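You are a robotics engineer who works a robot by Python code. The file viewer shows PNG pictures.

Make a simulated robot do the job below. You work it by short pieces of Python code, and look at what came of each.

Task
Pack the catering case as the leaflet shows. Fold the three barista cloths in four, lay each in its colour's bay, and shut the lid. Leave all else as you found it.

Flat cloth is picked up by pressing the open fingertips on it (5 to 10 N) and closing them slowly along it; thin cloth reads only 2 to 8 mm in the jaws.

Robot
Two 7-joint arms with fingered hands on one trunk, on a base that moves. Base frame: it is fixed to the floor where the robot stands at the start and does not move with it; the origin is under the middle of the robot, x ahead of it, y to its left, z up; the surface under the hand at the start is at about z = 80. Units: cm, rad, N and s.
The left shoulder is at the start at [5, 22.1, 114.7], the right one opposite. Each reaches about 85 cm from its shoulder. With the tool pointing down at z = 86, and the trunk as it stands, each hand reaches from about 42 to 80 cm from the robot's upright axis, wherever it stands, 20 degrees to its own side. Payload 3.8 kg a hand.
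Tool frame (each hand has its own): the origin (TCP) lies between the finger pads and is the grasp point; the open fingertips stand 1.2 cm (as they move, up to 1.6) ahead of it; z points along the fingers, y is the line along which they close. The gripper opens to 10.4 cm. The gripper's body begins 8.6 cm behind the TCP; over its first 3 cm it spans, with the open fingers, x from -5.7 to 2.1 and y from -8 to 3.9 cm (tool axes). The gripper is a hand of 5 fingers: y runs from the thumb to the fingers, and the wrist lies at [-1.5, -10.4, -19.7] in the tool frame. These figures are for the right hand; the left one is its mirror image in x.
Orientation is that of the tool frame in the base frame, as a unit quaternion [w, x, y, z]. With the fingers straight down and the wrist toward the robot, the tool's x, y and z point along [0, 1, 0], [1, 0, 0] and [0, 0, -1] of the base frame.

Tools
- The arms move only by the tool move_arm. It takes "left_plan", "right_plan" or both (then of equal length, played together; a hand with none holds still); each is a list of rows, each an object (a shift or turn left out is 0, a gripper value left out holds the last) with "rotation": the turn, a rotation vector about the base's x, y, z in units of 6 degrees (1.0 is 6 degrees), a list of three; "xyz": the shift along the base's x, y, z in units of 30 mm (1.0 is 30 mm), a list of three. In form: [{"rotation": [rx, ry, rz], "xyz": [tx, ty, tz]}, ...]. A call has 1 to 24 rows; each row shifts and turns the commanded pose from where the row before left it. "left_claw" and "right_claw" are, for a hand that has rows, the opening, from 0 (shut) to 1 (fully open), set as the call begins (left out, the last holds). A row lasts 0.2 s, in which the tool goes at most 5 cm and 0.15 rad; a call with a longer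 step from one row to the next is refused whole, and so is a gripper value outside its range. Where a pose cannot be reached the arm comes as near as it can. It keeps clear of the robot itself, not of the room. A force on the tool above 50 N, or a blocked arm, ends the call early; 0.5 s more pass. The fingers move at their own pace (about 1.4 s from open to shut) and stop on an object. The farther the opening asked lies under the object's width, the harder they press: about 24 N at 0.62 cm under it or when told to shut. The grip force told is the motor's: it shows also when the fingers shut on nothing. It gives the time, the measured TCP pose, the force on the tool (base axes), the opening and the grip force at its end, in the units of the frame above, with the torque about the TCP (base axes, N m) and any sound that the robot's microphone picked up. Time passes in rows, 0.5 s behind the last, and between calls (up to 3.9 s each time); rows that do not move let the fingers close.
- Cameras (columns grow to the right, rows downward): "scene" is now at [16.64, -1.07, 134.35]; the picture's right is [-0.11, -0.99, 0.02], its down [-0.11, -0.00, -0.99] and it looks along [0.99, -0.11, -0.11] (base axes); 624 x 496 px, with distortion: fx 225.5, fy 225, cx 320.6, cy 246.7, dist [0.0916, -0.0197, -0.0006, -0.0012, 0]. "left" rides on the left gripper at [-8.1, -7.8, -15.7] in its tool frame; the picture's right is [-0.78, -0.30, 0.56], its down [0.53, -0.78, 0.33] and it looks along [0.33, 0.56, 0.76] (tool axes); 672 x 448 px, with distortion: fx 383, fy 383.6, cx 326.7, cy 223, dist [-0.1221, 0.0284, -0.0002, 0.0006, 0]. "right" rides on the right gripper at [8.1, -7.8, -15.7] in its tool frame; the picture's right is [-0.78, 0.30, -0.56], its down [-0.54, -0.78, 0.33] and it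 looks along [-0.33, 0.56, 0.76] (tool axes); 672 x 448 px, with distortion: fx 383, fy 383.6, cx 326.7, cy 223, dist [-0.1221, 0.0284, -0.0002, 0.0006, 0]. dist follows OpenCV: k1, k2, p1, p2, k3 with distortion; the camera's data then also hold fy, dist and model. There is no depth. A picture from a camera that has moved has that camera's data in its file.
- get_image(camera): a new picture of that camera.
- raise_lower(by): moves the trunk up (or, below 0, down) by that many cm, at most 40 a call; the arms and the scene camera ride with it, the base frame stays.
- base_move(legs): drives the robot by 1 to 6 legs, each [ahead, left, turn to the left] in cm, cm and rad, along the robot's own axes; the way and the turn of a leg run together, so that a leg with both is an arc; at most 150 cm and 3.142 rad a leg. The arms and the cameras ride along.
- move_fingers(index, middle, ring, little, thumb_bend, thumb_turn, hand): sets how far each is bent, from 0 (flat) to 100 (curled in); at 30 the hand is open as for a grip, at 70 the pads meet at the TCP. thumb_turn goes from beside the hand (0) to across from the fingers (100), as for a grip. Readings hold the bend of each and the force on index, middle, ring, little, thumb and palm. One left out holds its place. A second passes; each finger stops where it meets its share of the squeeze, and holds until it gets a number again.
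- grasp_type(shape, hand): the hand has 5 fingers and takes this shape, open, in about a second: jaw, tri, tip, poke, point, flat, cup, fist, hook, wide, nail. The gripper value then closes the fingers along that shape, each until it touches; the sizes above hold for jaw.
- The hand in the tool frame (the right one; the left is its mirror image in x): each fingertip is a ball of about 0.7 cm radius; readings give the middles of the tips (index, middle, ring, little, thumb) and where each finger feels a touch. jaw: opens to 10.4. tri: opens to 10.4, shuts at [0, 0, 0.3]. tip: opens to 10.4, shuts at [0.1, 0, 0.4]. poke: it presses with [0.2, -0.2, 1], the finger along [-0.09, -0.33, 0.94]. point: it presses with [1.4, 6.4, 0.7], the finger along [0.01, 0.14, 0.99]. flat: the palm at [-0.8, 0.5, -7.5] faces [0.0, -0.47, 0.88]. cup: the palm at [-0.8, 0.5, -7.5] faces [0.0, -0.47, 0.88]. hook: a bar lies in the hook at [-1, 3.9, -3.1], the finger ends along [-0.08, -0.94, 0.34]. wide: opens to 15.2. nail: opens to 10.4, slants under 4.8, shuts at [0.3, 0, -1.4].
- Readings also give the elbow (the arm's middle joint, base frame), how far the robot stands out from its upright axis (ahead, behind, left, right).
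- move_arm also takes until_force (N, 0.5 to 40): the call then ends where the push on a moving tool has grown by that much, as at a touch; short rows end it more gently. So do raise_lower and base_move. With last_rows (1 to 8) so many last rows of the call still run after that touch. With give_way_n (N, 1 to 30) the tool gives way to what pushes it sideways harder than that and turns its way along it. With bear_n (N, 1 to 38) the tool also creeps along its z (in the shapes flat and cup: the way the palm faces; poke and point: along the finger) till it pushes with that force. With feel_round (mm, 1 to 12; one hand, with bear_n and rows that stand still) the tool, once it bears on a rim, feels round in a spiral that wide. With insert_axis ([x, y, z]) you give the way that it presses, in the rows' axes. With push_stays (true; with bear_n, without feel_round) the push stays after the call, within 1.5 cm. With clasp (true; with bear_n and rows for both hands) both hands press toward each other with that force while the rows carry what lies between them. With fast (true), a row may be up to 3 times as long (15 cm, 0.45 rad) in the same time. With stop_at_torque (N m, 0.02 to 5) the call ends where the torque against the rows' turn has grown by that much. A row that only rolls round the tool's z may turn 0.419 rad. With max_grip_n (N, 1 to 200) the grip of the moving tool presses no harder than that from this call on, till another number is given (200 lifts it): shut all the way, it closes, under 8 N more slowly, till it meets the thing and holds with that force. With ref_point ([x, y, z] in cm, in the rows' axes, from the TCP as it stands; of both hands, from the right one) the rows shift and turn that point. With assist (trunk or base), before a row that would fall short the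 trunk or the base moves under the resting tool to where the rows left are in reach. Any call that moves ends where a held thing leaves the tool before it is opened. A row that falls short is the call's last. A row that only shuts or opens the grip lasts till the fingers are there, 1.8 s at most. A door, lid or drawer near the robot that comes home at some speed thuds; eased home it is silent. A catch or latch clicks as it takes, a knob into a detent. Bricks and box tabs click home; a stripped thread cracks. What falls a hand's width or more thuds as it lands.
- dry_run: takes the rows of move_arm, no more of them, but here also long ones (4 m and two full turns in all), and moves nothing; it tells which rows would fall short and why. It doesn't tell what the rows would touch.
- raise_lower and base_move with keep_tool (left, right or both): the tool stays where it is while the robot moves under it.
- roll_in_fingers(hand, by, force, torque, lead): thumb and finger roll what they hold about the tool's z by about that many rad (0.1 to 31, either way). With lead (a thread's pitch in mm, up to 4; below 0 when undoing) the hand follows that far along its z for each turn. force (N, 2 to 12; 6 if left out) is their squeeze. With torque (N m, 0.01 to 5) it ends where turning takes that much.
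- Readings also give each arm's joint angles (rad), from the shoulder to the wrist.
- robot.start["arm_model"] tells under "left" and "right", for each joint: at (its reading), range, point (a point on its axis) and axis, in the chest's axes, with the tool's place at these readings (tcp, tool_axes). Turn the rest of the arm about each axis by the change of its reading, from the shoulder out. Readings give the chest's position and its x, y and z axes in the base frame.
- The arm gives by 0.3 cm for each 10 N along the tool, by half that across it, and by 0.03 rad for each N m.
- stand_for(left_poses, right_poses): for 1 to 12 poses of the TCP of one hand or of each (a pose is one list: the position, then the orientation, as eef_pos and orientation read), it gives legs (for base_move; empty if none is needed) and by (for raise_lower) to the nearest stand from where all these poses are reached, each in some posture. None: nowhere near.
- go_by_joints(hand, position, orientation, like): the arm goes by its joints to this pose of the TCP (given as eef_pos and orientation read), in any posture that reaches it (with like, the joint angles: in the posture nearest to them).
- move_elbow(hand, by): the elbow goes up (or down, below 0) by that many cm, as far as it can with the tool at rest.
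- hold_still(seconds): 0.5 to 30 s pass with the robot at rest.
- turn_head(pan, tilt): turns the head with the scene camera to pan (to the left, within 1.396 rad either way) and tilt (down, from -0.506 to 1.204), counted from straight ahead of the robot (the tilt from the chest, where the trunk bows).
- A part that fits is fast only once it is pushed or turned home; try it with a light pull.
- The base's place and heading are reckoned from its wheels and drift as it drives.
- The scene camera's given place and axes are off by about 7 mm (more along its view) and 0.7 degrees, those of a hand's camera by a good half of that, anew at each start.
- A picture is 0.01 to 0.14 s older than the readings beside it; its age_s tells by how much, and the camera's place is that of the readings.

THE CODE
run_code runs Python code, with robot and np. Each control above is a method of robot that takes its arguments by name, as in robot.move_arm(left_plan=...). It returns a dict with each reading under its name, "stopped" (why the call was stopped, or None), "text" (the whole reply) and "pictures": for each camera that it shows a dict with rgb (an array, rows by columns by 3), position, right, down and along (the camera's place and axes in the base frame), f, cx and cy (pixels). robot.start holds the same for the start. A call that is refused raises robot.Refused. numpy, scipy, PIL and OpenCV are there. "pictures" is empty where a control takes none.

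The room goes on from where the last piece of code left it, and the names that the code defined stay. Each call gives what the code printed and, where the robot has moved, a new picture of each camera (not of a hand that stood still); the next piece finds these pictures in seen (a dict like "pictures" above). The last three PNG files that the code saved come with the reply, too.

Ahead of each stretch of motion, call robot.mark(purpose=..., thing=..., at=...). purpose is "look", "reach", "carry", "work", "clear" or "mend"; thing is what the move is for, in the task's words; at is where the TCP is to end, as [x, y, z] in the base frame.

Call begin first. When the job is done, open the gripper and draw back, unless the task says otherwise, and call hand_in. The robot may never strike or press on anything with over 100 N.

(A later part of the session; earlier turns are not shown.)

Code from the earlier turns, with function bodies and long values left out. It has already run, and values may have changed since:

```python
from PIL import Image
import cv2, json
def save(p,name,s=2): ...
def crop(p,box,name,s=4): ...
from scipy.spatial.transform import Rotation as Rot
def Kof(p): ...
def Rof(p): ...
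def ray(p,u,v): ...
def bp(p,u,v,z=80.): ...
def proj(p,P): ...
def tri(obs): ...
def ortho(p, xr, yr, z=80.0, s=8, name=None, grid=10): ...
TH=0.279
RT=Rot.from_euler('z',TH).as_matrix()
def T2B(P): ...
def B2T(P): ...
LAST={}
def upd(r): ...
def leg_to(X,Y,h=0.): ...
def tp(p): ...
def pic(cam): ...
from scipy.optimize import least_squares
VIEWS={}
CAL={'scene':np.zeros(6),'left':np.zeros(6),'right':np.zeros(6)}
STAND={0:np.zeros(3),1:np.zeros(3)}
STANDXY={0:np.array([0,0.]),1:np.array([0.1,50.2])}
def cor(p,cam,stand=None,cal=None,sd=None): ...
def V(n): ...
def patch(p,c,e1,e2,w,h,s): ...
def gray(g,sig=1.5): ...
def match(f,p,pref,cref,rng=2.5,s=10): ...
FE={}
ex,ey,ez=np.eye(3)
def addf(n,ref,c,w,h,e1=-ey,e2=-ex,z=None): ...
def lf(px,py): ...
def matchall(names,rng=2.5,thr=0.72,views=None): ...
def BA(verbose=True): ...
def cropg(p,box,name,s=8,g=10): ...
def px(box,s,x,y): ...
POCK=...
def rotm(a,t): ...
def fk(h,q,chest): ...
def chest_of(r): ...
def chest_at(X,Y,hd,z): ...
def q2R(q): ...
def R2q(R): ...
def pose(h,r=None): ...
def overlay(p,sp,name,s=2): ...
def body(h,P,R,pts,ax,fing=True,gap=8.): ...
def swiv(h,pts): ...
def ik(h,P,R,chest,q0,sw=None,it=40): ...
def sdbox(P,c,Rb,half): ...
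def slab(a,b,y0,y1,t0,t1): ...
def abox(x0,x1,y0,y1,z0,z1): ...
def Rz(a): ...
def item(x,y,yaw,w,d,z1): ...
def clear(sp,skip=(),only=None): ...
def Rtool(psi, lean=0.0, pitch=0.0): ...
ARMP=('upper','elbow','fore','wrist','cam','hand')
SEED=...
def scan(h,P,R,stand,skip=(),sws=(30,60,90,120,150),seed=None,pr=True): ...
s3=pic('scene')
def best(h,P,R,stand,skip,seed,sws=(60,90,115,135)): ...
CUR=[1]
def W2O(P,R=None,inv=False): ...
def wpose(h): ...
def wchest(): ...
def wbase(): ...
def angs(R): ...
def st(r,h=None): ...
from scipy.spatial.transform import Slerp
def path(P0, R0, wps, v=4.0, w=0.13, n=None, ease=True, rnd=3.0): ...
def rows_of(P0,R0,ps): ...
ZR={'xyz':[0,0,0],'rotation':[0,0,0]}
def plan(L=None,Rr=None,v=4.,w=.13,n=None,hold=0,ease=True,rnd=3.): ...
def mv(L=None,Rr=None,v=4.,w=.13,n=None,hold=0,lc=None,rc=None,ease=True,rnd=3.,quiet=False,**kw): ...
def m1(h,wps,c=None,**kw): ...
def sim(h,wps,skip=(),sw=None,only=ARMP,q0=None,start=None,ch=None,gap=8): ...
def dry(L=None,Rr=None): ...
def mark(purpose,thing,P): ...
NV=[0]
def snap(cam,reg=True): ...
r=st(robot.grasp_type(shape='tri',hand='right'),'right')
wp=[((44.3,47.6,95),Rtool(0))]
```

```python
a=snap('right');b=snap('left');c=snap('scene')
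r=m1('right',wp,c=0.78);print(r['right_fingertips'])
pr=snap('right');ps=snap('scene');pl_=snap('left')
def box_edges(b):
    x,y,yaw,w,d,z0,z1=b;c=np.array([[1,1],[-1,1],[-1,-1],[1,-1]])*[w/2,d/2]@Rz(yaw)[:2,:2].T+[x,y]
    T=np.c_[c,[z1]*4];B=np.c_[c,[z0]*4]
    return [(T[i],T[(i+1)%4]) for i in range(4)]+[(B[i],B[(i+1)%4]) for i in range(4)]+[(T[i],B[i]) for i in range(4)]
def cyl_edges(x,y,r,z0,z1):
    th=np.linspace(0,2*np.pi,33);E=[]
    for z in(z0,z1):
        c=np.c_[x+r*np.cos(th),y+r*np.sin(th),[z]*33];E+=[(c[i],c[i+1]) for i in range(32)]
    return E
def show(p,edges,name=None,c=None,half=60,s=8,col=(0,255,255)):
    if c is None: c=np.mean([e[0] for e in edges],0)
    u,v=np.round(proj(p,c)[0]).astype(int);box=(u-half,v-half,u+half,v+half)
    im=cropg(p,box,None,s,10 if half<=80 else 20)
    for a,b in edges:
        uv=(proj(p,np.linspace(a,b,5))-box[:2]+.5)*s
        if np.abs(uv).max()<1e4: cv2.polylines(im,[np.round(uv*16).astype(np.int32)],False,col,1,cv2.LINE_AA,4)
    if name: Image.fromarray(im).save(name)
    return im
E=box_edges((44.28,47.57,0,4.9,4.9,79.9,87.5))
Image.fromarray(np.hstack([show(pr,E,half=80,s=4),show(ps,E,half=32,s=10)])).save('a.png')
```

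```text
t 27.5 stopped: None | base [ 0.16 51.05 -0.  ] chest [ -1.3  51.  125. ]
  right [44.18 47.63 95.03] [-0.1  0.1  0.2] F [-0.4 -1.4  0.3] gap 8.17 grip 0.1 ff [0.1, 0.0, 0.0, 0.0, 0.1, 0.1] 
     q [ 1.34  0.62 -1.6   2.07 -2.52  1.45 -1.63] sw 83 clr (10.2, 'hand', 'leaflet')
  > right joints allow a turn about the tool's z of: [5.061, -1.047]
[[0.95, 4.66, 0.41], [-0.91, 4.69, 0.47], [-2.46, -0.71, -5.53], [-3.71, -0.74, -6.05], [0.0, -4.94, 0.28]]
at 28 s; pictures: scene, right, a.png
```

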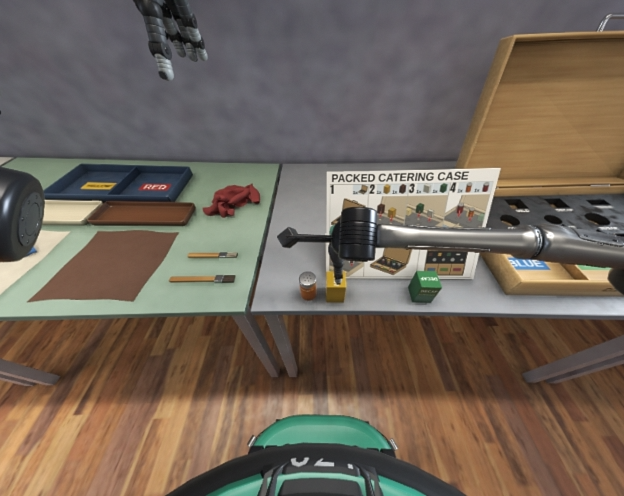

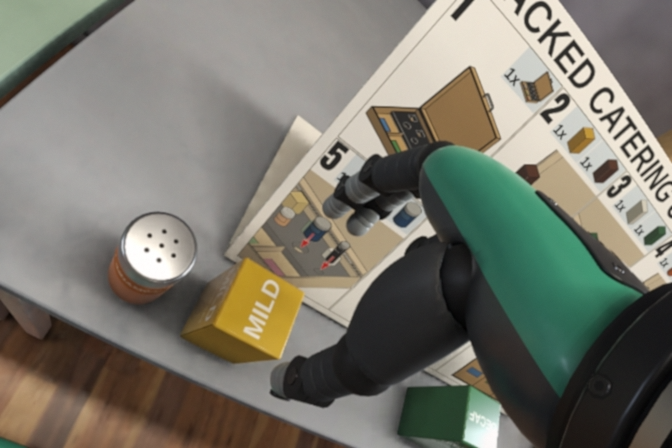

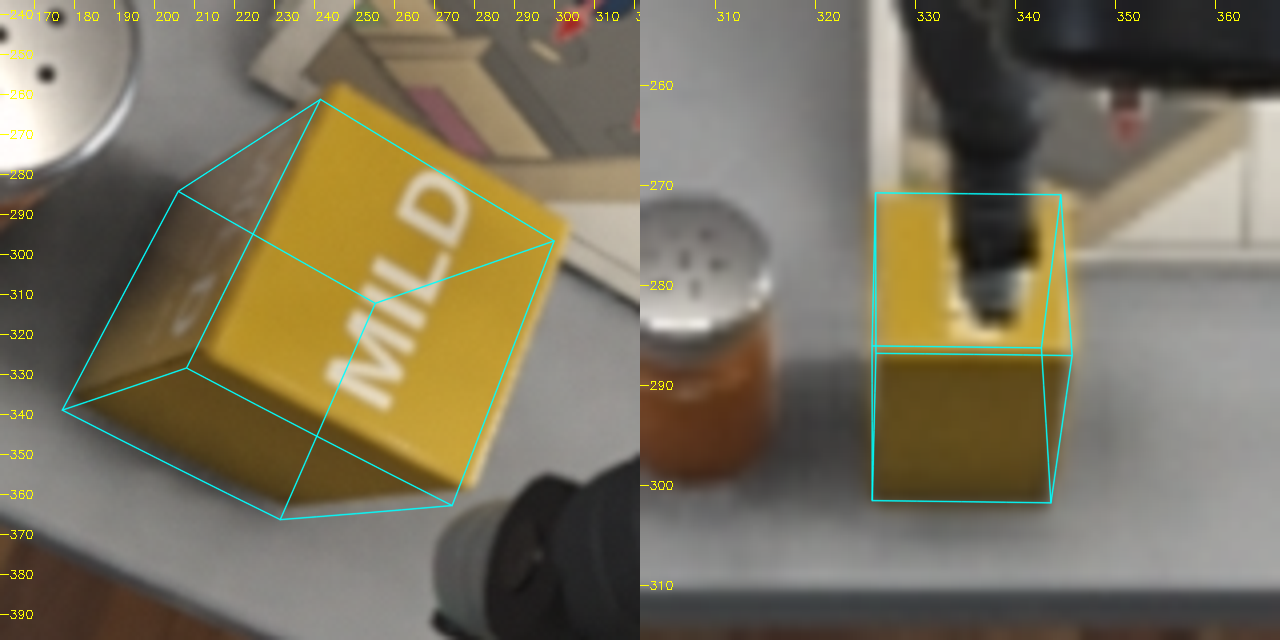

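```python
def addp(n,obs):
    X,e=tri([(V(v),*uv) for v,uv in obs.items()])
    FE[n]=dict(c=X,obs={v:np.array(uv,float) for v,uv in obs.items()},manual=True)
def auto(): return [n for n,f in FE.items() if not f.get('manual')]
newv=[v for v in VIEWS if v[0].isupper() or v in('s2','s3')];print(newv)
matchall(auto(),1.0,0.8,newv)
BA()
pr2=V(pr['name']);P,R=wpose('right')
sp=[(P+R@np.array(t),0.7,'') for t in LAST['right_fingertips']]
def circ(p,c,rr):
    d=c-p['position'];d=d/np.linalg.norm(d);a=np.cross(d,ez);a/=np.linalg.norm(a);b=np.cross(d,a);th=np.linspace(0,2*np.pi,25)
    q=c+rr*(np.cos(th)[:,None]*a+np.sin(th)[:,None]*b);return [(q[i],q[i+1]) for i in range(24)]
EE=E+sum([circ(pr2,c,.7) for c,_,_ in sp],[])
show(pr2,EE,'a.png',c=P+[0,1,-3],half=125,s=4);
```

```text
['s2', 's3', 'R1', 'L2', 'S3', 'R4', 'S5', 'L6']
s0 14 rms 0.07 max 0.2 wh2
tL 20 rms 0.08 max 0.2 brownc2
tR 13 rms 0.1 max 0.2 wh2
tC 24 rms 0.09 max 0.3 wh2
tLL 9 rms 0.16 max 0.6 YEL
tRR 2 rms 0.06 max 0.1 wh3
l0 6 rms 0.1 max 0.2 decaf
r0 11 rms 0.15 max 0.3 dark
s1 27 rms 0.1 max 0.4 YEL
l1 1 rms 0.26 max 0.4 brownc2
r1 19 rms 0.31 max 0.6 Labove
s2 27 rms 0.08 max 0.2 decaf
s3 4 rms 0.16 max 0.3 RED
R1 18 rms 0.2 max 0.4 timer
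S3 26 rms 0.1 max 0.3 YEL
R4 2 rms 0.08 max 0.1 Lcat
S5 18 rms 0.11 max 0.3 decaf
scene [ 0.2  -0.85 -0.56] [ 0.16 -0.09  1.06]
left [-0.4  -0.31  0.28] [ 0.17 -0.02 -0.36]
right [ 0.2   0.06 -0.52] [-0.31  0.7   0.04]
1 [-0.04  0.54 -0.01]
at 28 s; pictures: a.png
```

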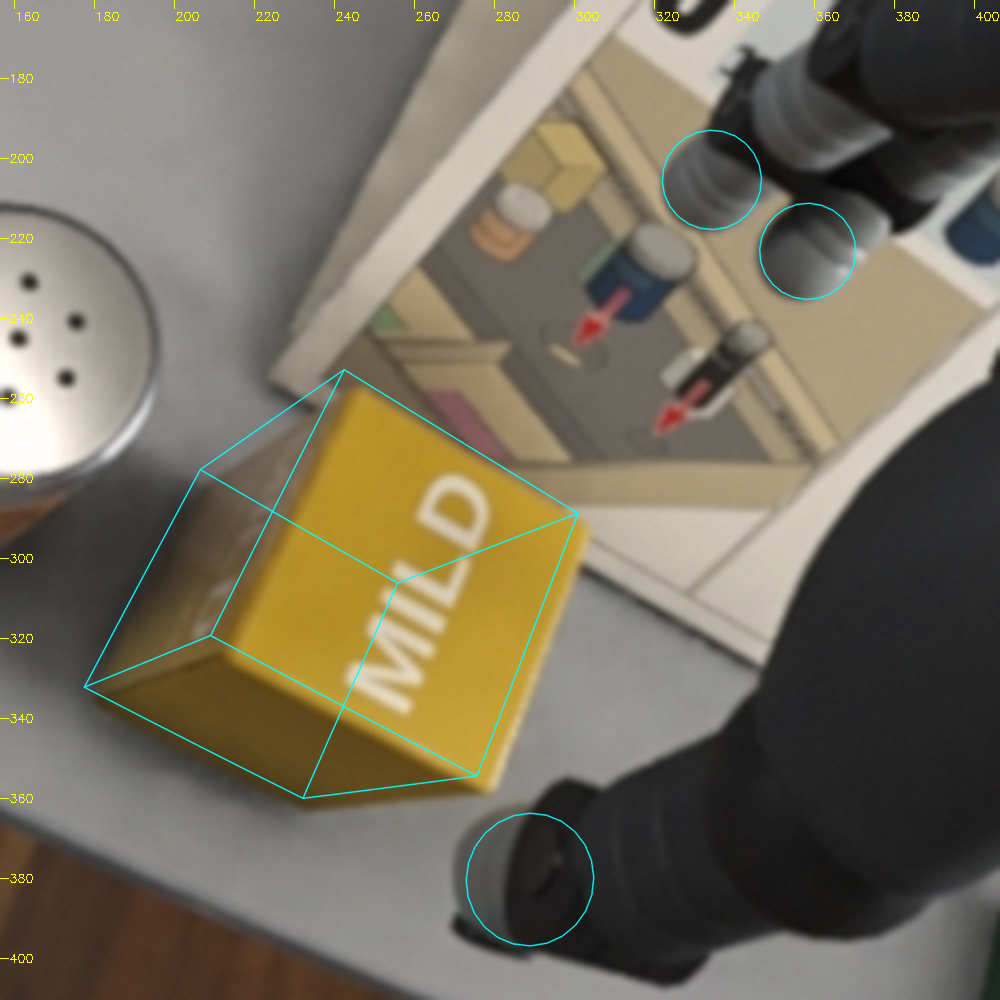

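```python
from scipy.ndimage import map_coordinates, gaussian_filter
def boxm(c,R,size):
    S=np.array(size)/2;out=[]
    for k in range(3):
        i,j=[a for a in range(3) if a!=k]
        for si in(-1,1):
            for sj in(-1,1):
                a=np.zeros(3);a[i]=si*S[i];a[j]=sj*S[j];b=a.copy();a[k]=-S[k];b[k]=S[k]
                out.append((c+R@a,c+R@b,R[:,i]*si,R[:,j]*sj))
    return out
def vis(p,m): return [k for k,(a,b,n1,n2) in enumerate(m) if max(n1@(p['position']-a),n2@(p['position']-a))>0.5]
def edgefind(p,P0,P1,rng):
    uv=proj(p,P0);t=proj(p,P1)-uv;t/=np.linalg.norm(t,axis=1,keepdims=True)+1e-9;n=np.c_[-t[:,1],t[:,0]]
    if '_g' not in p: p['_g']=gaussian_filter(np.sqrt(p['rgb'].astype(np.float32)+4),(0.6,0.6,0))
    s=np.arange(-rng-.5,rng+.51,.25);prof=0
    for o in(-1,0,1):
        Q=uv[:,None]+n[:,None]*s[None,:,None]+o*t[:,None]
        prof=prof+np.stack([map_coordinates(p['_g'][...,c],[Q[...,1],Q[...,0]],order=1,mode='nearest') for c in range(3)],-1)/3
    g=np.linalg.norm(prof[:,4:]-prof[:,:-4],axis=-1);ss=s[2:-2]
    i=(g*np.exp(-.5*(ss/(rng*1.2))**2)).argmax(1);st_=g[np.arange(len(i)),i]
    H,W=p['rgb'].shape[:2]
    ok=(i>0)&(i<len(ss)-1)&(st_>0.25)&(uv[:,0]>3)&(uv[:,0]<W-4)&(uv[:,1]>3)&(uv[:,1]<H-4)
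    return uv+n*ss[i][:,None],n,ok
def fitmodel(pics,samples,x0,prior,rngs=(5,3,2,1.5),occl=None):
    x=np.array(x0,float);x0=x.copy()
    for rng in rngs:
        T=[]
        for p in pics:
            P0,P1,key=samples(x,p,None);q,n,ok=edgefind(p,P0,P1,rng if p['f']>300 else max(1.5,rng/2))
            if occl: ok&=~occl(p,P0)
            T.append((p,key,q,n,ok))
        def res(y): return np.concatenate([(((proj(p,samples(y,p,key)[0])-q)*n).sum(1)[ok])/0.4 for p,key,q,n,ok in T]+[(y-x0)/prior])
        sol=least_squares(res,x,loss='cauchy',f_scale=1.5,x_scale=np.array(prior));x=sol.x
    e=np.abs(res(x)[:-len(x)])*.4;print('fit',np.round(x,3).tolist(),'n',len(e),'inl',round(float((e<.8).mean()),2));return x
def box_samples(mk):
    def f(x,p,key):
        m=boxm(*mk(x));key=vis(p,m) if key is None else key;t=np.linspace(.12,.88,9)[:,None]
        P0=np.vstack([m[k][0]+(m[k][1]-m[k][0])*t for k in key]);P1=np.vstack([m[k][0]+(m[k][1]-m[k][0])*(t+.01) for k in key]);return P0,P1,key
    return f
def vedges(p,m): return [(m[k][0],m[k][1]) for k in vis(p,m)]
mk=lambda x:(np.array([x[0],x[1],x[6]+x[5]/2]),Rz(x[2]),x[3:6])
xm=fitmodel([V(pr['name']),V('R1'),V('S3'),V('s1')],box_samples(mk),[44.2,47.3,0,4.9,4.9,7.6,79.9],[1,1,.2,.3,.3,.5,.3])
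xd=fitmodel([V(pr['name']),V('R1'),V('S3'),V('tC'),V('tL')],box_samples(mk),[44.7,24,0,4.9,4.9,7.6,79.9],[1,1,.2,.3,.3,.5,.3])
xk=fitmodel([V('r1'),V('R1'),V('l1'),V('L2')],box_samples(mk),[87.1,25.6,.47,4.9,4.9,7.6,79.9],[1,1,.2,.1,.1,.2,.2])
Image.fromarray(np.hstack([show(V(v),vedges(V(v),boxm(*mk(x))),half=h_,s=s_) for v,x,h_,s_ in[(pr['name'],xm,80,5),('l1',xk,40,10)]])).save('a.png')
```

```text
fit [44.117, 47.302, -0.012, 4.914, 4.863, 7.79, 79.757] n 277 inl 0.97
fit [44.448, 23.991, -0.007, 4.819, 4.818, 7.933, 79.882] n 369 inl 0.93
fit [86.252, 25.869, 0.521, 4.766, 5.041, 7.359, 81.243] n 281 inl 0.78
at 28 s; pictures: a.png
```

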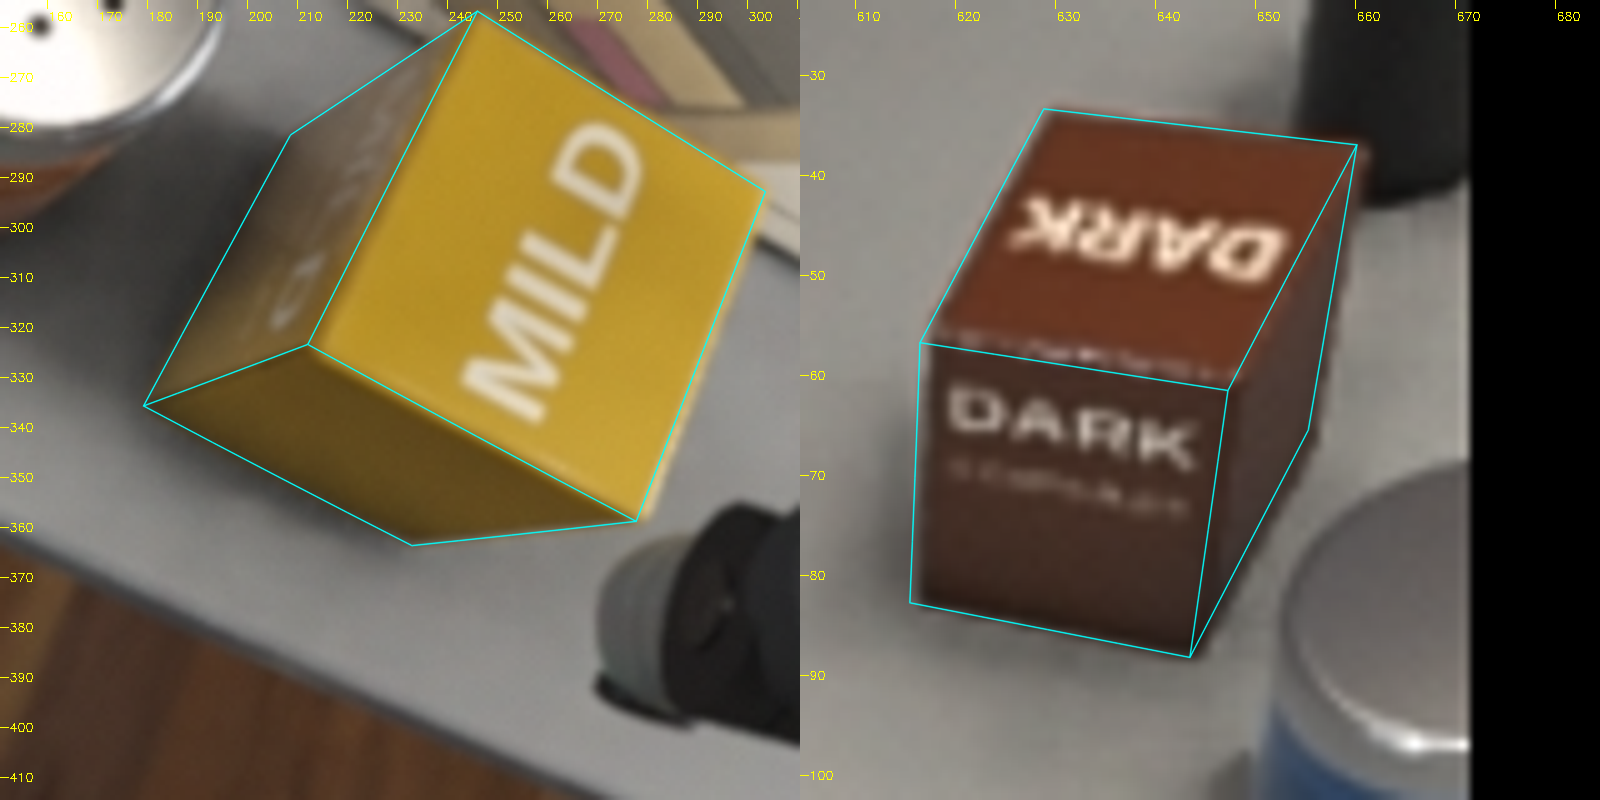

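```python
BOX=np.array([4.85,4.85,7.85])
def grip(h,c=0.,n=15,rows=1,**kw):
    r=robot.move_arm(**{h+'_plan':[ZR]*rows,h+'_claw':c,'max_grip_n':n},**kw);st(r,h);print('  tips',r[h+'_fingertips']);return r
r=m1('right',[((44.22,47.3,86.0),Rtool(-0.7))],v=2.5)
r=grip('right')
pr=snap('right',False)
xm2=fitmodel([pr],box_samples(mk),[44.12,47.3,0,*BOX,79.8],[1,1,.2,.01,.01,.01,.05])
show(pr,vedges(pr,boxm(*mk(xm2))),'a.png',half=110,s=4);
```

```text
t 29.2 stopped: None | base [ 0.09 50.7  -0.  ] chest [ -1.3  50.6 125. ]
  right [44.24 47.22 86.12] [-0.6 -0.2  0.1] F [-0.2 -0.8  0.6] gap 8.17 grip 0.1 ff [0.0, 0.1, 0.1, 0.0, 0.0, 0.0] 
     q [ 1.21  0.58 -1.71  1.92 -2.69  1.31 -1.56] sw 83 clr (1.6, 'hand', 'mild')
  > right joints allow a turn about the tool's z of: [5.585, -1.047]
t 31.1 stopped: None | base [ 0.09 50.7  -0.  ] chest [ -1.3  50.6 125. ]
  right [44.24 47.23 86.13] [-0.6 -0.2  0.1] F [-0.1  0.2  0.4] gap 4.5 grip 14.7 ff [2.1, 2.0, 0.1, 0.0, 4.0, 0.0] 
     q [ 1.21  0.58 -1.71  1.92 -2.69  1.31 -1.56] sw 83 clr (1.6, 'hand', 'mild')
  > right joints allow a turn about the tool's z of: [5.585, -1.047]
  tips [[0.87, 2.56, 0.37], [-0.93, 2.71, 0.41], [-2.51, -0.71, -5.58], [-3.55, -0.75, -6.24], [-0.02, -3.49, 0.27]]
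fit [44.231, 47.266, -0.003, 4.854, 4.849, 7.846, 79.776] n 33 inl 0.76
at 31 s; pictures: scene, right, a.png
```

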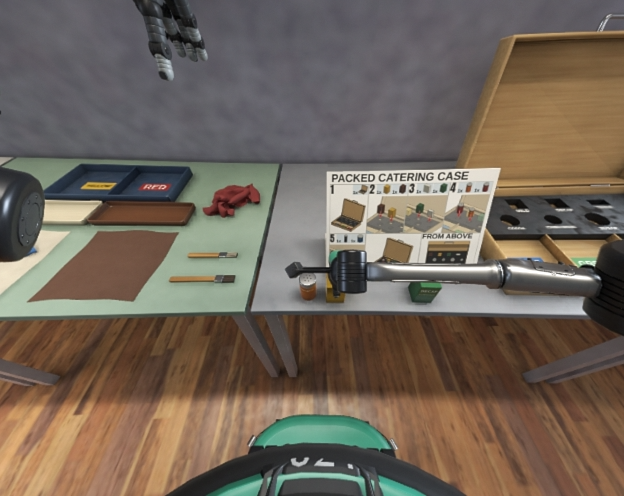

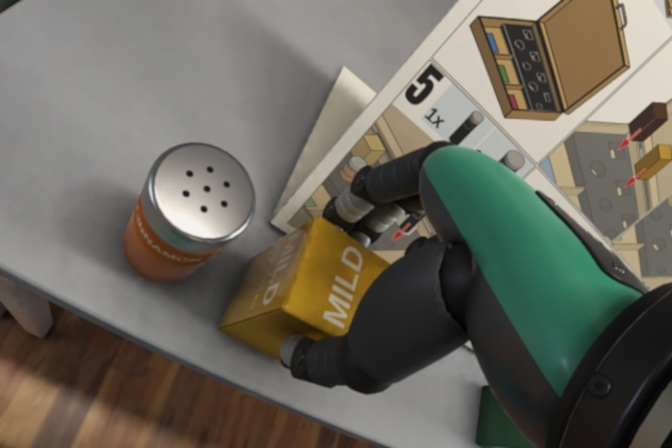

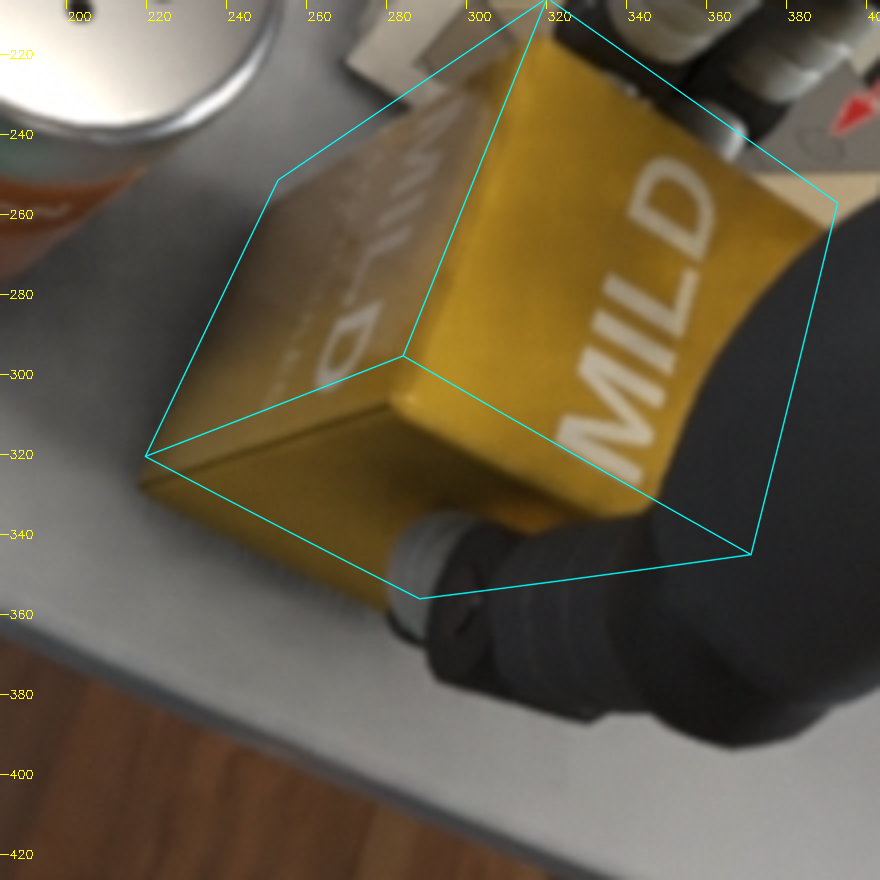

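```python
def localize(pics,rng=2.5,thr=0.78):
    s=CUR[0]
    for rg in(rng,1.0):
        names=[p['name'] for p in pics];matchall([n for n in auto() if len(FE[n]['obs'])>=3],rg,thr,names)
        O=[(v,np.array([f['c'] for f in FE.values() if v in f['obs']]),np.array([f['obs'][v] for f in FE.values() if v in f['obs']])) for v in names]
        O=[o for o in O if len(o[1])]
        x0=STAND[s].copy()
        res=lambda x:np.concatenate([(proj(cor(*VIEWS[v],None,x),P)-uv).ravel()/.4 for v,P,uv in O]+[(x-x0)/[3,3,.03]])
        STAND[s]=least_squares(res,x0,loss='cauchy',f_scale=1.5,x_scale=[1,1,.01]).x
    e=res(STAND[s])[:-3]*.4;print('loc',np.round(STAND[s],3).tolist(),[(v,len(P)) for v,P,uv in O],'med',round(float(np.median(np.abs(e))),2),'max',round(float(np.abs(e).max()),1))
def newstand():
    old=CUR[0];x,y,hd=LAST['robot x, y, heading'];o=B2T([x,y,0]);w=W2O(o,inv=True)
    s=max(STAND)+1;STANDXY[s]=o[:2];STAND[s]=np.r_[(w-o)[:2],STAND[old][2]];CUR[0]=s
def drive(*pts,**kw):
    legs=[];keep=list(LAST['robot x, y, heading'])
    for X,Y,hd in pts:
        o=W2O([X,Y,0]);hh=hd-STAND[CUR[0]][2];legs.append(leg_to(o[0],o[1],hh));t=T2B(o);LAST['robot x, y, heading']=[t[0],t[1],TH+hh]
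    LAST['robot x, y, heading']=keep
    r=upd(robot.base_move(legs=legs,**kw));newstand();st(r);return r
mark('carry','mild box',(80,-17.1,87))
r=m1('right',[((44.0,47.3,97),None),((47,31,117),Rtool(0))])
r=drive((18,0,0))
upd(robot.turn_head(pan=0.0,tilt=0.6))
ps=snap('scene');pr=snap('right');pl_=snap('left')
localize([ps,pr,pl_])
```

```text
t 33.9 stopped: None | base [ 0.09 50.7  -0.  ] chest [ -1.3  50.6 125. ]
  right [ 47.17  31.02 116.93] [ 0.   0.1 -0.3] F [-0.5 -0.5 -0.5] gap 4.24 grip 14.8 ff [6.6, 7.6, 0.0, 0.0, 14.3, 0.0] 
     q [ 1.66  1.08 -1.24  2.09 -1.91  1.52 -2.17] sw 82 clr (19.6, 'hand', 'leaflet')
  > right joints allow a turn about the tool's z of: [5.411, -0.524]
t 37.2 stopped: None | base [17.04  0.4  -0.  ] chest [ 15.7   0.5 124.9]
  left [ 72.03  21.24 128.81] [-0.2  0.1 -0.1] F [-0.4  1.4  0.8] gap 10.37 grip 0.0 ff [0.0, 0.1, 0.0, 0.1, 0.1, 0.0] 
     q [ 1.42  0.48 -0.48  1.57  0.75 -2.01  0.48] sw 38 clr (18.0, 'elbow', 'leaflet')
  right [ 64.55 -19.07 116.9 ] [ 0.   0.2 -0.3] F [ 1.2  0.2 -0.9] gap 4.24 grip 14.2 ff [6.4, 8.2, 0.0, 0.0, 14.4, 0.0] 
     q [ 1.66  1.08 -1.24  2.09 -1.92  1.52 -2.17] sw 82 clr (24.1, 'hand', 'lidT')
loc [0.042, -0.107, -0.007] [('S8', 26), ('R9', 6), ('L10', 3)] med 0.15 max 3.4
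at 38 s; pictures: scene, right, left
```

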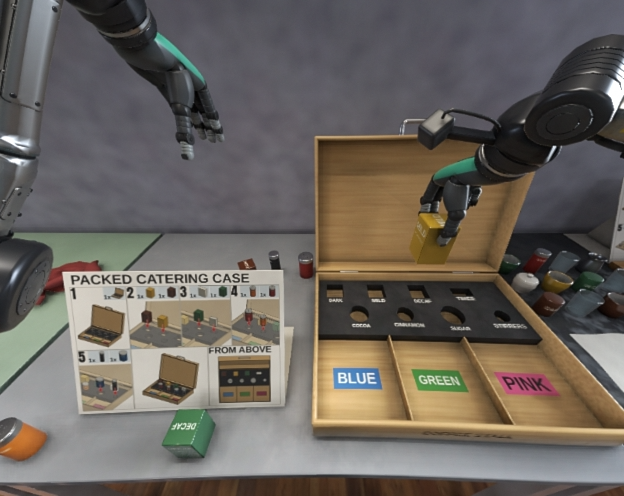

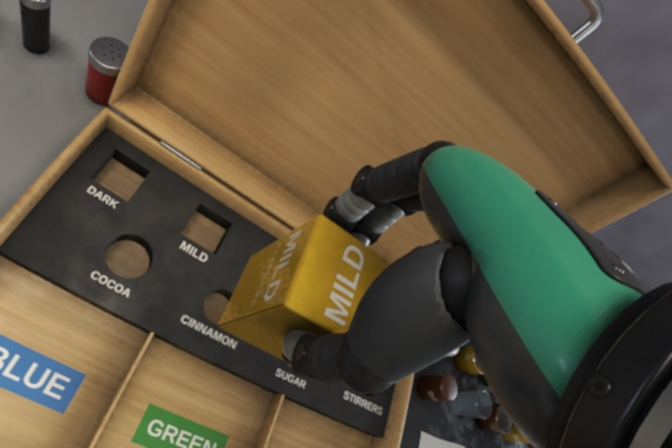

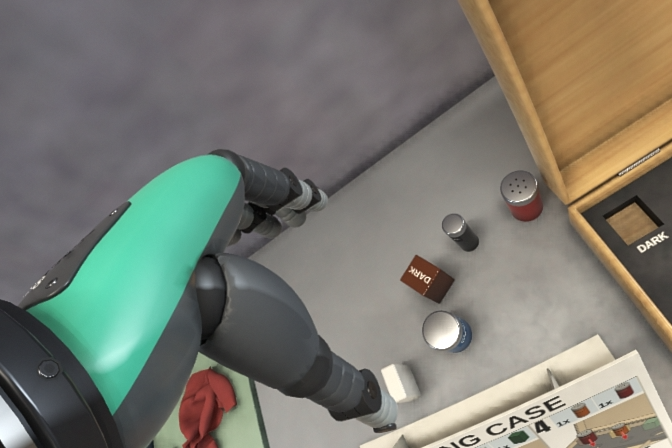

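```python
addf('darktop','L10',bp(V('L10'),420,273,87.7),4.2,4.2)
addf('cocoatop','L10',bp(V('L10'),518,185,87.1),5.5,5.5)
addf('hinge1','L10',bp(V('L10'),640,162,86.2),9,2.5)
addf('lbaseR','L10',bp(V('L10'),598,335,80.4),5,5)
matchall(['darktop','cocoatop','hinge1','lbaseR'],2.0,0.8)
for n in ['darktop','cocoatop','hinge1','lbaseR']: print(n,list(FE[n]['obs']))
matchall(auto(),1.0,0.78,['S8','R9','L10'])
BA()
for n in ['dark','mild','decaf','timer','cocoa','cinn','sugar','stir','blue','green','pink','darktop','cocoatop','hinge1','lbaseR']: print(n,FE[n]['c'],len(FE[n]['obs']))
ortho(V('L10'),(62,100),(-12,48),87.6,20,'a.png',grid=2);
```

```text
darktop ['L10', 'l1', 'r1', 'R1', 'S8']
cocoatop ['L10', 'r1']
hinge1 ['L10']
lbaseR ['L10', 'tL', 'tC', 'l0', 'S8']
s0 14 rms 0.09 max 0.2 dark
tL 21 rms 0.08 max 0.3 lbaseR
tR 13 rms 0.1 max 0.3 blue
tC 25 rms 0.09 max 0.4 lbaseR
tLL 9 rms 0.16 max 0.6 YEL
tRR 2 rms 0.06 max 0.1 wh3
l0 7 rms 0.45 max 0.8 lbaseR
r0 11 rms 0.26 max 0.4 decaf
s1 27 rms 0.11 max 0.4 YEL
l1 2 rms 0.87 max 1.5 brownc2
r1 21 rms 0.34 max 0.8 darktop
s2 27 rms 0.08 max 0.2 cinn
s3 4 rms 0.19 max 0.4 brownc2
R1 19 rms 0.27 max 0.8 darktop
S3 26 rms 0.11 max 0.3 blue
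R4 2 rms 0.09 max 0.1 Lcat
S5 18 rms 0.13 max 0.5 decaf
S8 28 rms 0.16 max 0.4 Lcase
R9 6 rms 0.2 max 0.4 dark
L10 6 rms 0.4 max 0.8 dark
scene [ 0.21 -0.87 -0.55] [ 0.21 -0.08  1.05]
left [-0.29 -0.21  0.11] [0.21 0.08 0.03]
right [ 0.19  0.   -0.53] [-0.22  0.7   0.06]
1 [-0.02  0.55 -0.01]
2 [ 0.07 -0.06 -0.01]
dark [75.34 -4.04 84.07] 8
mild [ 75.53 -16.92  83.96] 12
decaf [ 75.81 -29.93  83.87] 11
timer [ 76.98 -42.78  84.03] 11
cocoa [ 66.95 -10.59  83.94] 11
cinn [ 67.52 -23.58  83.96] 11
sugar [ 66.91 -36.54  83.98] 12
stir [ 68.22 -49.37  83.96] 8
blue [55.1  -8.27 81.15] 8
green [ 55.29 -27.05  81.18] 9
pink [ 55.5  -45.84  81.14] 5
darktop [86.9  25.19 88.06] 5
cocoatop [90.91  5.69 87.73] 2
hinge1 [84.42 -9.29 86.2 ] 1
lbaseR [68.39  8.11 80.67] 5
at 38 s; pictures: a.png
```

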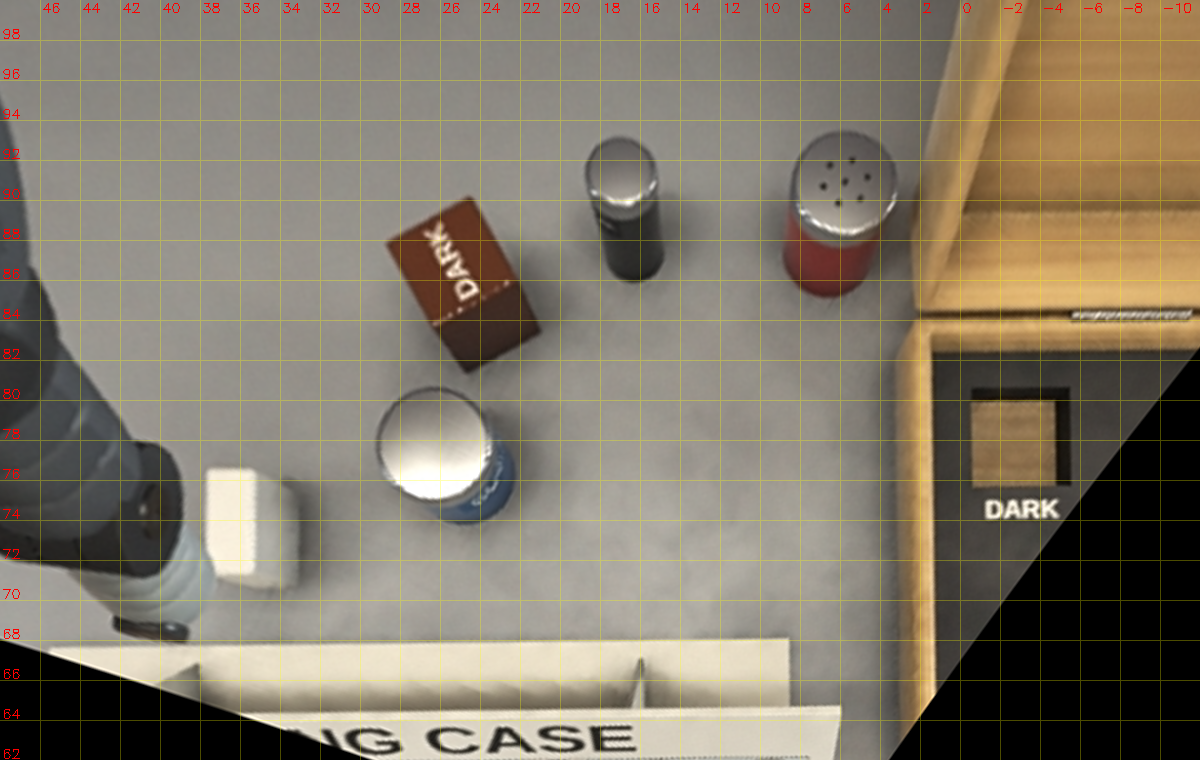

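```python
from scipy.sparse import lil_matrix
VD={}
def applyvd(q,d):
    R=np.array([q['right'],q['down'],q['along']]).T;q=dict(q);q['position']=q['position']+d[3:];R=Rot.from_rotvec(d[:3]).as_matrix()@R
    q['right'],q['down'],q['along']=R.T;return q
def V(n):
    q=cor(*VIEWS[n]);q=applyvd(q,VD[n]) if n in VD else q;q['name']=n;return q
TIPOBS=[]  # (rawpic,cam,point in odometry frame,uv)
def BA(verbose=True):
    names=[n for n in FE if len(FE[n]['obs'])>=2]; cams=list(CAL); sts=[s for s in STAND if s!=0]
    byv={v:[(i,FE[n]['obs'][v]) for i,n in enumerate(names) if v in FE[n]['obs']] for v in VIEWS}
    byv={v:(np.array([a for a,b in l]),np.array([b for a,b in l])) for v,l in byv.items() if l};vs=list(byv)
    x0=np.concatenate([CAL[c] for c in cams]+[STAND[s] for s in sts]+[VD.get(v,np.zeros(6)) for v in vs]+[FE[n]['c'] for n in names])
    o1=18;o2=o1+3*len(sts);o3=o2+6*len(vs)
    def vres(x,j):
        v=vs[j];p,c,s=VIEWS[v];ii,uv=byv[v];ci=cams.index(c)
        sd=x[o1+3*sts.index(s):][:3] if s else np.zeros(3)
        return (proj(applyvd(cor(p,c,s,x[6*ci:6*ci+6],sd),x[o2+6*j:o2+6*j+6]),x[o3:].reshape(-1,3)[ii])-uv)
    sig=np.concatenate([(1 if c=='scene' else 0.6)*np.array([.009,.009,.009,.45,.45,.7]) for c in cams]+[[3,3,.03]]*len(sts)+[[.0006]*3+[.05]*3 if VIEWS[v][1]=='scene' else [.002]*3+[.1]*3 for v in vs]+[[1e3]*3]*len(names))
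    mu=np.r_[np.zeros(o3),x0[o3:]];x=x0.copy()
    for it in range(6):
        H=np.diag(1/sig**2);g=(x-mu)/sig**2
        def add(fn,cols,s):
            nonlocal g
            e=fn(x).ravel();J=np.zeros((len(e),len(cols)))
            for k,c in enumerate(cols):
                y=x.copy();y[c]+=1e-5;J[:,k]=(fn(y).ravel()-e)/1e-5
            w=1/(1+(e/s/2)**2)/s**2;H[np.ix_(cols,cols)]+=J.T@(J*w[:,None]);g[cols]+=J.T@(w*e)
        for j,v in enumerate(vs):
            p,c,s=VIEWS[v];ci=cams.index(c)
            cols=list(range(6*ci,6*ci+6))+([o1+3*sts.index(s)+k for k in range(3)] if s else [])+list(range(o2+6*j,o2+6*j+6))+[o3+3*i+k for i in byv[v][0] for k in range(3)]
            add(lambda y:vres(y,j),cols,0.2 if c=='scene' else 0.35)
        for p,c,P,uv in TIPOBS:
            ci=cams.index(c);add(lambda y:proj(cor(p,c,None,y[6*ci:6*ci+6]),P)-uv,list(range(6*ci,6*ci+6)),1.2)
        x=x-np.linalg.solve(H,g)
    C=np.sqrt(np.diag(np.linalg.inv(H)))
    for i,c in enumerate(cams): CAL[c]=x[6*i:6*i+6]
    for i,s in enumerate(sts): STAND[s]=x[o1+3*i:o1+3*i+3]
    for j,v in enumerate(vs): VD[v]=x[o2+6*j:o2+6*j+6]
    for i,n in enumerate(names): FE[n]['c']=x[o3+3*i:o3+3*i+3]
    if verbose:
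        print(' '.join('%s:%.2f(%.2f,%.2f)'%(v,np.sqrt((vres(x,j)**2).mean()),np.degrees(np.linalg.norm(VD[v][:3])),np.linalg.norm(VD[v][3:])) for j,v in enumerate(vs)))
        for i,c in enumerate(cams): print(c,np.round(np.degrees(CAL[c][:3]),2),np.round(CAL[c][3:],2),'+-',np.degrees(C[6*i:6*i+3]),C[6*i+3:6*i+6])
        for s in sts[-3:]: print(s,np.round(STAND[s],3).tolist())
BA()
for n in ['dark','mild','decaf','timer','cocoa','cinn','sugar','stir','blue','green','pink','darktop','cocoatop','lbaseR','brownc2']: print(n,FE[n]['c'],len(FE[n]['obs']))
P,R=pose('left');pl0=cor(VIEWS['L10'][0],'left')
EE=sum([circ(pl0,P+R@np.array(t),.7) for t in LAST['left_fingertips']],[])
show(pl0,EE,'a.png',c=P+[4,0,0],half=60,s=8);
```

```text
s0:0.03(0.01,0.02) tL:0.07(0.02,0.01) tR:0.05(0.01,0.01) tC:0.04(0.00,0.01) tLL:0.15(0.01,0.01) tRR:0.01(0.01,0.01) l0:0.12(0.10,0.08) r0:0.06(0.05,0.03) s1:0.07(0.01,0.03) l1:0.10(0.10,0.06) r1:0.11(0.06,0.04) s2:0.06(0.00,0.01) s3:0.12(0.02,0.01) R1:0.06(0.03,0.05) S3:0.06(0.02,0.03) R4:0.03(0.06,0.07) S5:0.08(0.02,0.01) S8:0.07(0.01,0.02) R9:0.07(0.02,0.02) L10:0.05(0.08,0.06)
scene [ 0.2  -0.83 -0.53] [ 0.22 -0.11  1.08] +- [0.04 0.05 0.03] [0.06 0.07 0.05]
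left [-0.23 -0.28  0.06] [ 0.08  0.02 -0.04] +- [0.14 0.13 0.1 ] [0.13 0.16 0.13]
right [ 0.09 -0.02 -0.53] [-0.11  0.56  0.18] +- [0.1  0.08 0.08] [0.11 0.11 0.1 ]
1 [0.005, 0.715, -0.005]
2 [0.107, -0.092, -0.007]
dark [75.64 -4.1  83.81] 8
mild [ 75.73 -17.04  83.82] 12
decaf [ 75.98 -30.07  83.75] 11
timer [ 77.14 -42.92  83.91] 11
cocoa [ 67.12 -10.67  83.8 ] 11
cinn [ 67.68 -23.71  83.83] 11
sugar [ 67.1  -36.72  83.83] 12
stir [ 68.39 -49.57  83.83] 8
blue [55.16 -8.33 81.05] 8
green [ 55.43 -27.17  81.03] 9
pink [ 55.61 -46.    81.03] 5
darktop [87.37 25.28 87.73] 5
cocoatop [91.35  5.67 87.58] 2
lbaseR [68.69  8.12 80.29] 5
brownc2 [ 68.99 100.66  79.87] 8
at 38 s; pictures: a.png
```

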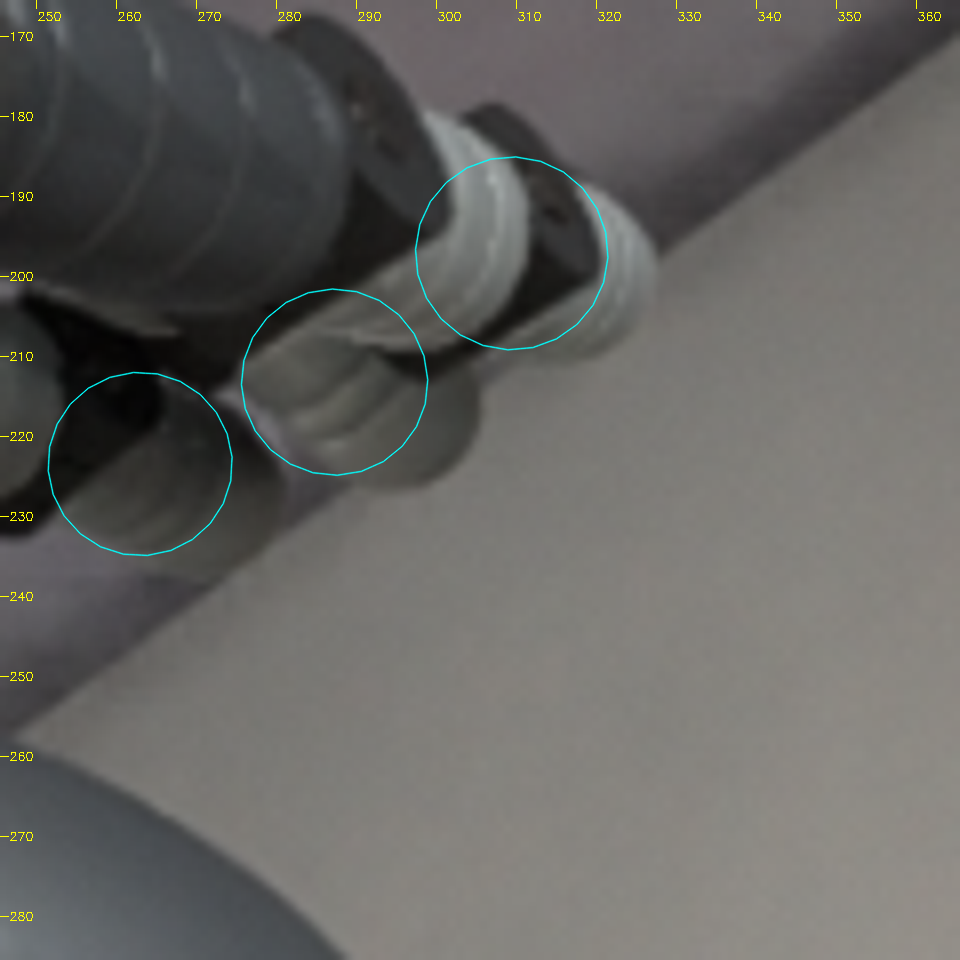

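```python
P,R=pose('left')
for t,uv in zip(LAST['left_fingertips'],[(315.5,199),(294,215),(269.5,225.5)]): TIPOBS.append((VIEWS['L10'][0],'left',P+R@np.array(t),np.array(uv)))
p4=VIEWS['R4'][0];Rc=Rof(p4).T
cam_t=np.array([[-0.78,0.30,-0.56],[-0.54,-0.78,0.33],[-0.33,0.56,0.76]]).T
Pn,Rn=pose('right');pn=VIEWS['R9'][0]
Rct=Rn.T@Rof(pn).T;pct=Rn.T@(pn['position']-Pn);print(Rct.T,pct)
R4t=Rc@Rct.T;P4t=p4['position']-R4t@pct
for t,uv in zip([[0.95,4.66,0.41],[-0.91,4.69,0.47]],[(334.5,205),(358.5,223.5)]): TIPOBS.append((p4,'right',P4t+R4t@np.array(t),np.array(uv)))
BA()
for p,c,P,uv in TIPOBS: print(proj(cor(p,c),P)[0]-uv)
for n in ['dark','mild','decaf','timer','cocoa','cinn','sugar','stir','blue','green','pink','darktop','cocoatop','lbaseR','brownc2']: print(n,FE[n]['c'],len(FE[n]['obs']))
ZI=np.mean([FE[n]['c'][2] for n in ['dark','mild','decaf','timer','cocoa','cinn','sugar','stir']]);print(ZI)
def rect_samples(mkr):
    def f(x,p,key):
        cx,cy,yaw,w,d,z=mkr(x);c=np.c_[np.array([[1,1],[-1,1],[-1,-1],[1,-1]])*[w/2,d/2]@Rz(yaw)[:2,:2].T+[cx,cy],[z]*4];t=np.linspace(.12,.88,9)[:,None]
        return np.vstack([c[i]+(c[(i+1)%4]-c[i])*t for i in range(4)]),np.vstack([c[i]+(c[(i+1)%4]-c[i])*(t+.01) for i in range(4)]),None
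    return f
def circ_samples(mkc):
    def f(x,p,key):
        cx,cy,r,z=mkc(x);th=np.linspace(0,2*np.pi,36,endpoint=False)
        g=lambda th:np.c_[cx+r*np.cos(th),cy+r*np.sin(th),[z]*36]
        return g(th),g(th+.01),None
    return f
PK={}
for n,sz,vs in [('dark',(5.33,5.33),['l0','r0','R9','L10']),('mild',(5.33,5.33),['l0','r0','R9']),('decaf',(5.33,5.33),['l0','r0','S8']),('timer',(2.85,5.85),['r0','S8'])]:
    PK[n]=fitmodel([V(v) for v in vs],rect_samples(lambda x:(*x,ZI)),[POCK[n][0]-.35,POCK[n][1],.01,*sz],[.5,.5,.01,.1,.1],(2.5,2,1.5))
for n,rr,vs in [('cocoa',2.75,['l0','r0','R9']),('cinn',2.33,['l0','r0']),('sugar',3.05,['l0','r0']),('stir',1.83,['r0','S8'])]:
    PK[n]=fitmodel([V(v) for v in vs],circ_samples(lambda x:(*x,ZI)),[POCK[n][0]-.3,POCK[n][1],rr],[.5,.5,.1],(2.5,2,1.5))
xk=fitmodel([V('r1'),V('R1'),V('l1'),V('L10')],box_samples(mk),[87.1,25.5,.5,*BOX,79.9],[1,1,.2,.03,.03,.05,.2])
def tpic(p):
    P,R=p['tool'];q=dict(p);q['position']=R.T@(p['position']-P)
    for k in('right','down','along'): q[k]=R.T@p[k]
    return q
pr=snap('right',False);tr=tpic(pr)
mkh=lambda x:(x[:3],Rot.from_rotvec(x[3:6]).as_matrix(),BOX)
def occl_hand(p,P):
    uv=proj(p,P);u=uv[:,0] if p['cam']=='right' else 653.4-uv[:,0];v=uv[:,1]
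    return (u>390-(v-258)*0.62)|((u>280)&(v>327))
xh=fitmodel([tr],box_samples(mkh),[0,-.45,2.4,0,0,0],[.3,.3,.3,.06,.06,.06],(7,5,3,2),occl_hand)
Image.fromarray(np.hstack([show(tr,vedges(tr,boxm(*mkh(xh))),half=100,s=4),show(V('L10'),vedges(V('L10'),boxm(*mk(xk))),half=40,s=10)])).save('a.png')
```

```text
[[-0.78  0.3  -0.56]
 [-0.54 -0.78  0.33]
 [-0.33  0.56  0.76]] [  8.22  -7.77 -15.87]
s0:0.03(0.01,0.02) tL:0.07(0.02,0.02) tR:0.05(0.02,0.01) tC:0.05(0.01,0.01) tLL:0.15(0.01,0.03) tRR:0.01(0.01,0.01) l0:0.18(0.19,0.17) r0:0.06(0.07,0.04) s1:0.08(0.01,0.02) l1:0.03(0.06,0.03) r1:0.11(0.06,0.06) s2:0.07(0.00,0.01) s3:0.12(0.02,0.02) R1:0.06(0.03,0.04) S3:0.06(0.02,0.03) R4:0.03(0.04,0.05) S5:0.08(0.02,0.01) S8:0.07(0.01,0.03) R9:0.08(0.05,0.05) L10:0.12(0.07,0.12)
scene [ 0.22 -0.84 -0.54] [ 0.19 -0.11  1.06] +- [0.04 0.04 0.03] [0.05 0.06 0.05]
left [-0.36 -0.2   0.07] [-0.27 -0.14 -0.06] +- [0.13 0.12 0.09] [0.07 0.07 0.12]
right [ 0.16  0.01 -0.52] [-0.16  0.65  0.13] +- [0.1  0.08 0.07] [0.05 0.06 0.1 ]
1 [-0.002, 0.734, -0.005]
2 [0.108, -0.125, -0.007]
[-0.64 -0.01]
[-1.47 -0.02]
[-1.35 -0.33]
[-0.21  1.44]
[-0.26  0.8 ]
dark [75.68 -4.06 83.83] 8
mild [ 75.79 -17.01  83.82] 12
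decaf [ 76.05 -30.05  83.74] 11
timer [ 77.23 -42.92  83.9 ] 11
cocoa [ 67.18 -10.64  83.8 ] 11
cinn [ 67.74 -23.69  83.82] 11
sugar [ 67.16 -36.71  83.82] 12
stir [ 68.47 -49.57  83.82] 8
blue [55.2  -8.3  81.04] 8
green [ 55.48 -27.16  81.02] 9
pink [ 55.67 -46.    81.02] 5
darktop [87.39 25.35 87.8 ] 5
cocoatop [91.39  5.74 87.65] 2
lbaseR [68.69  8.15 80.34] 5
brownc2 [ 68.98 100.74  79.9 ] 8
83.82008675243947
fit [79.478, -4.067, 0.013, 5.283, 5.27] n 138 inl 0.99
fit [79.62, -17.028, 0.012, 5.272, 5.256] n 101 inl 0.97
fit [79.784, -30.003, 0.015, 5.27, 5.232] n 103 inl 0.92
fit [79.662, -43.037, 0.014, 3.304, 5.725] n 69 inl 0.99
fit [71.05, -10.655, 2.709] n 105 inl 0.97
fit [71.201, -23.63, 2.306] n 71 inl 0.99
fit [71.381, -36.603, 3.015] n 72 inl 0.97
fit [71.508, -49.632, 1.705] n 69 inl 0.94
fit [87.287, 25.594, 0.514, 4.876, 4.911, 7.693, 79.952] n 275 inl 0.95
fit [0.125, -0.344, 2.149, -0.001, 0.006, 0.005] n 58 inl 0.95
at 38 s; pictures: a.png
```

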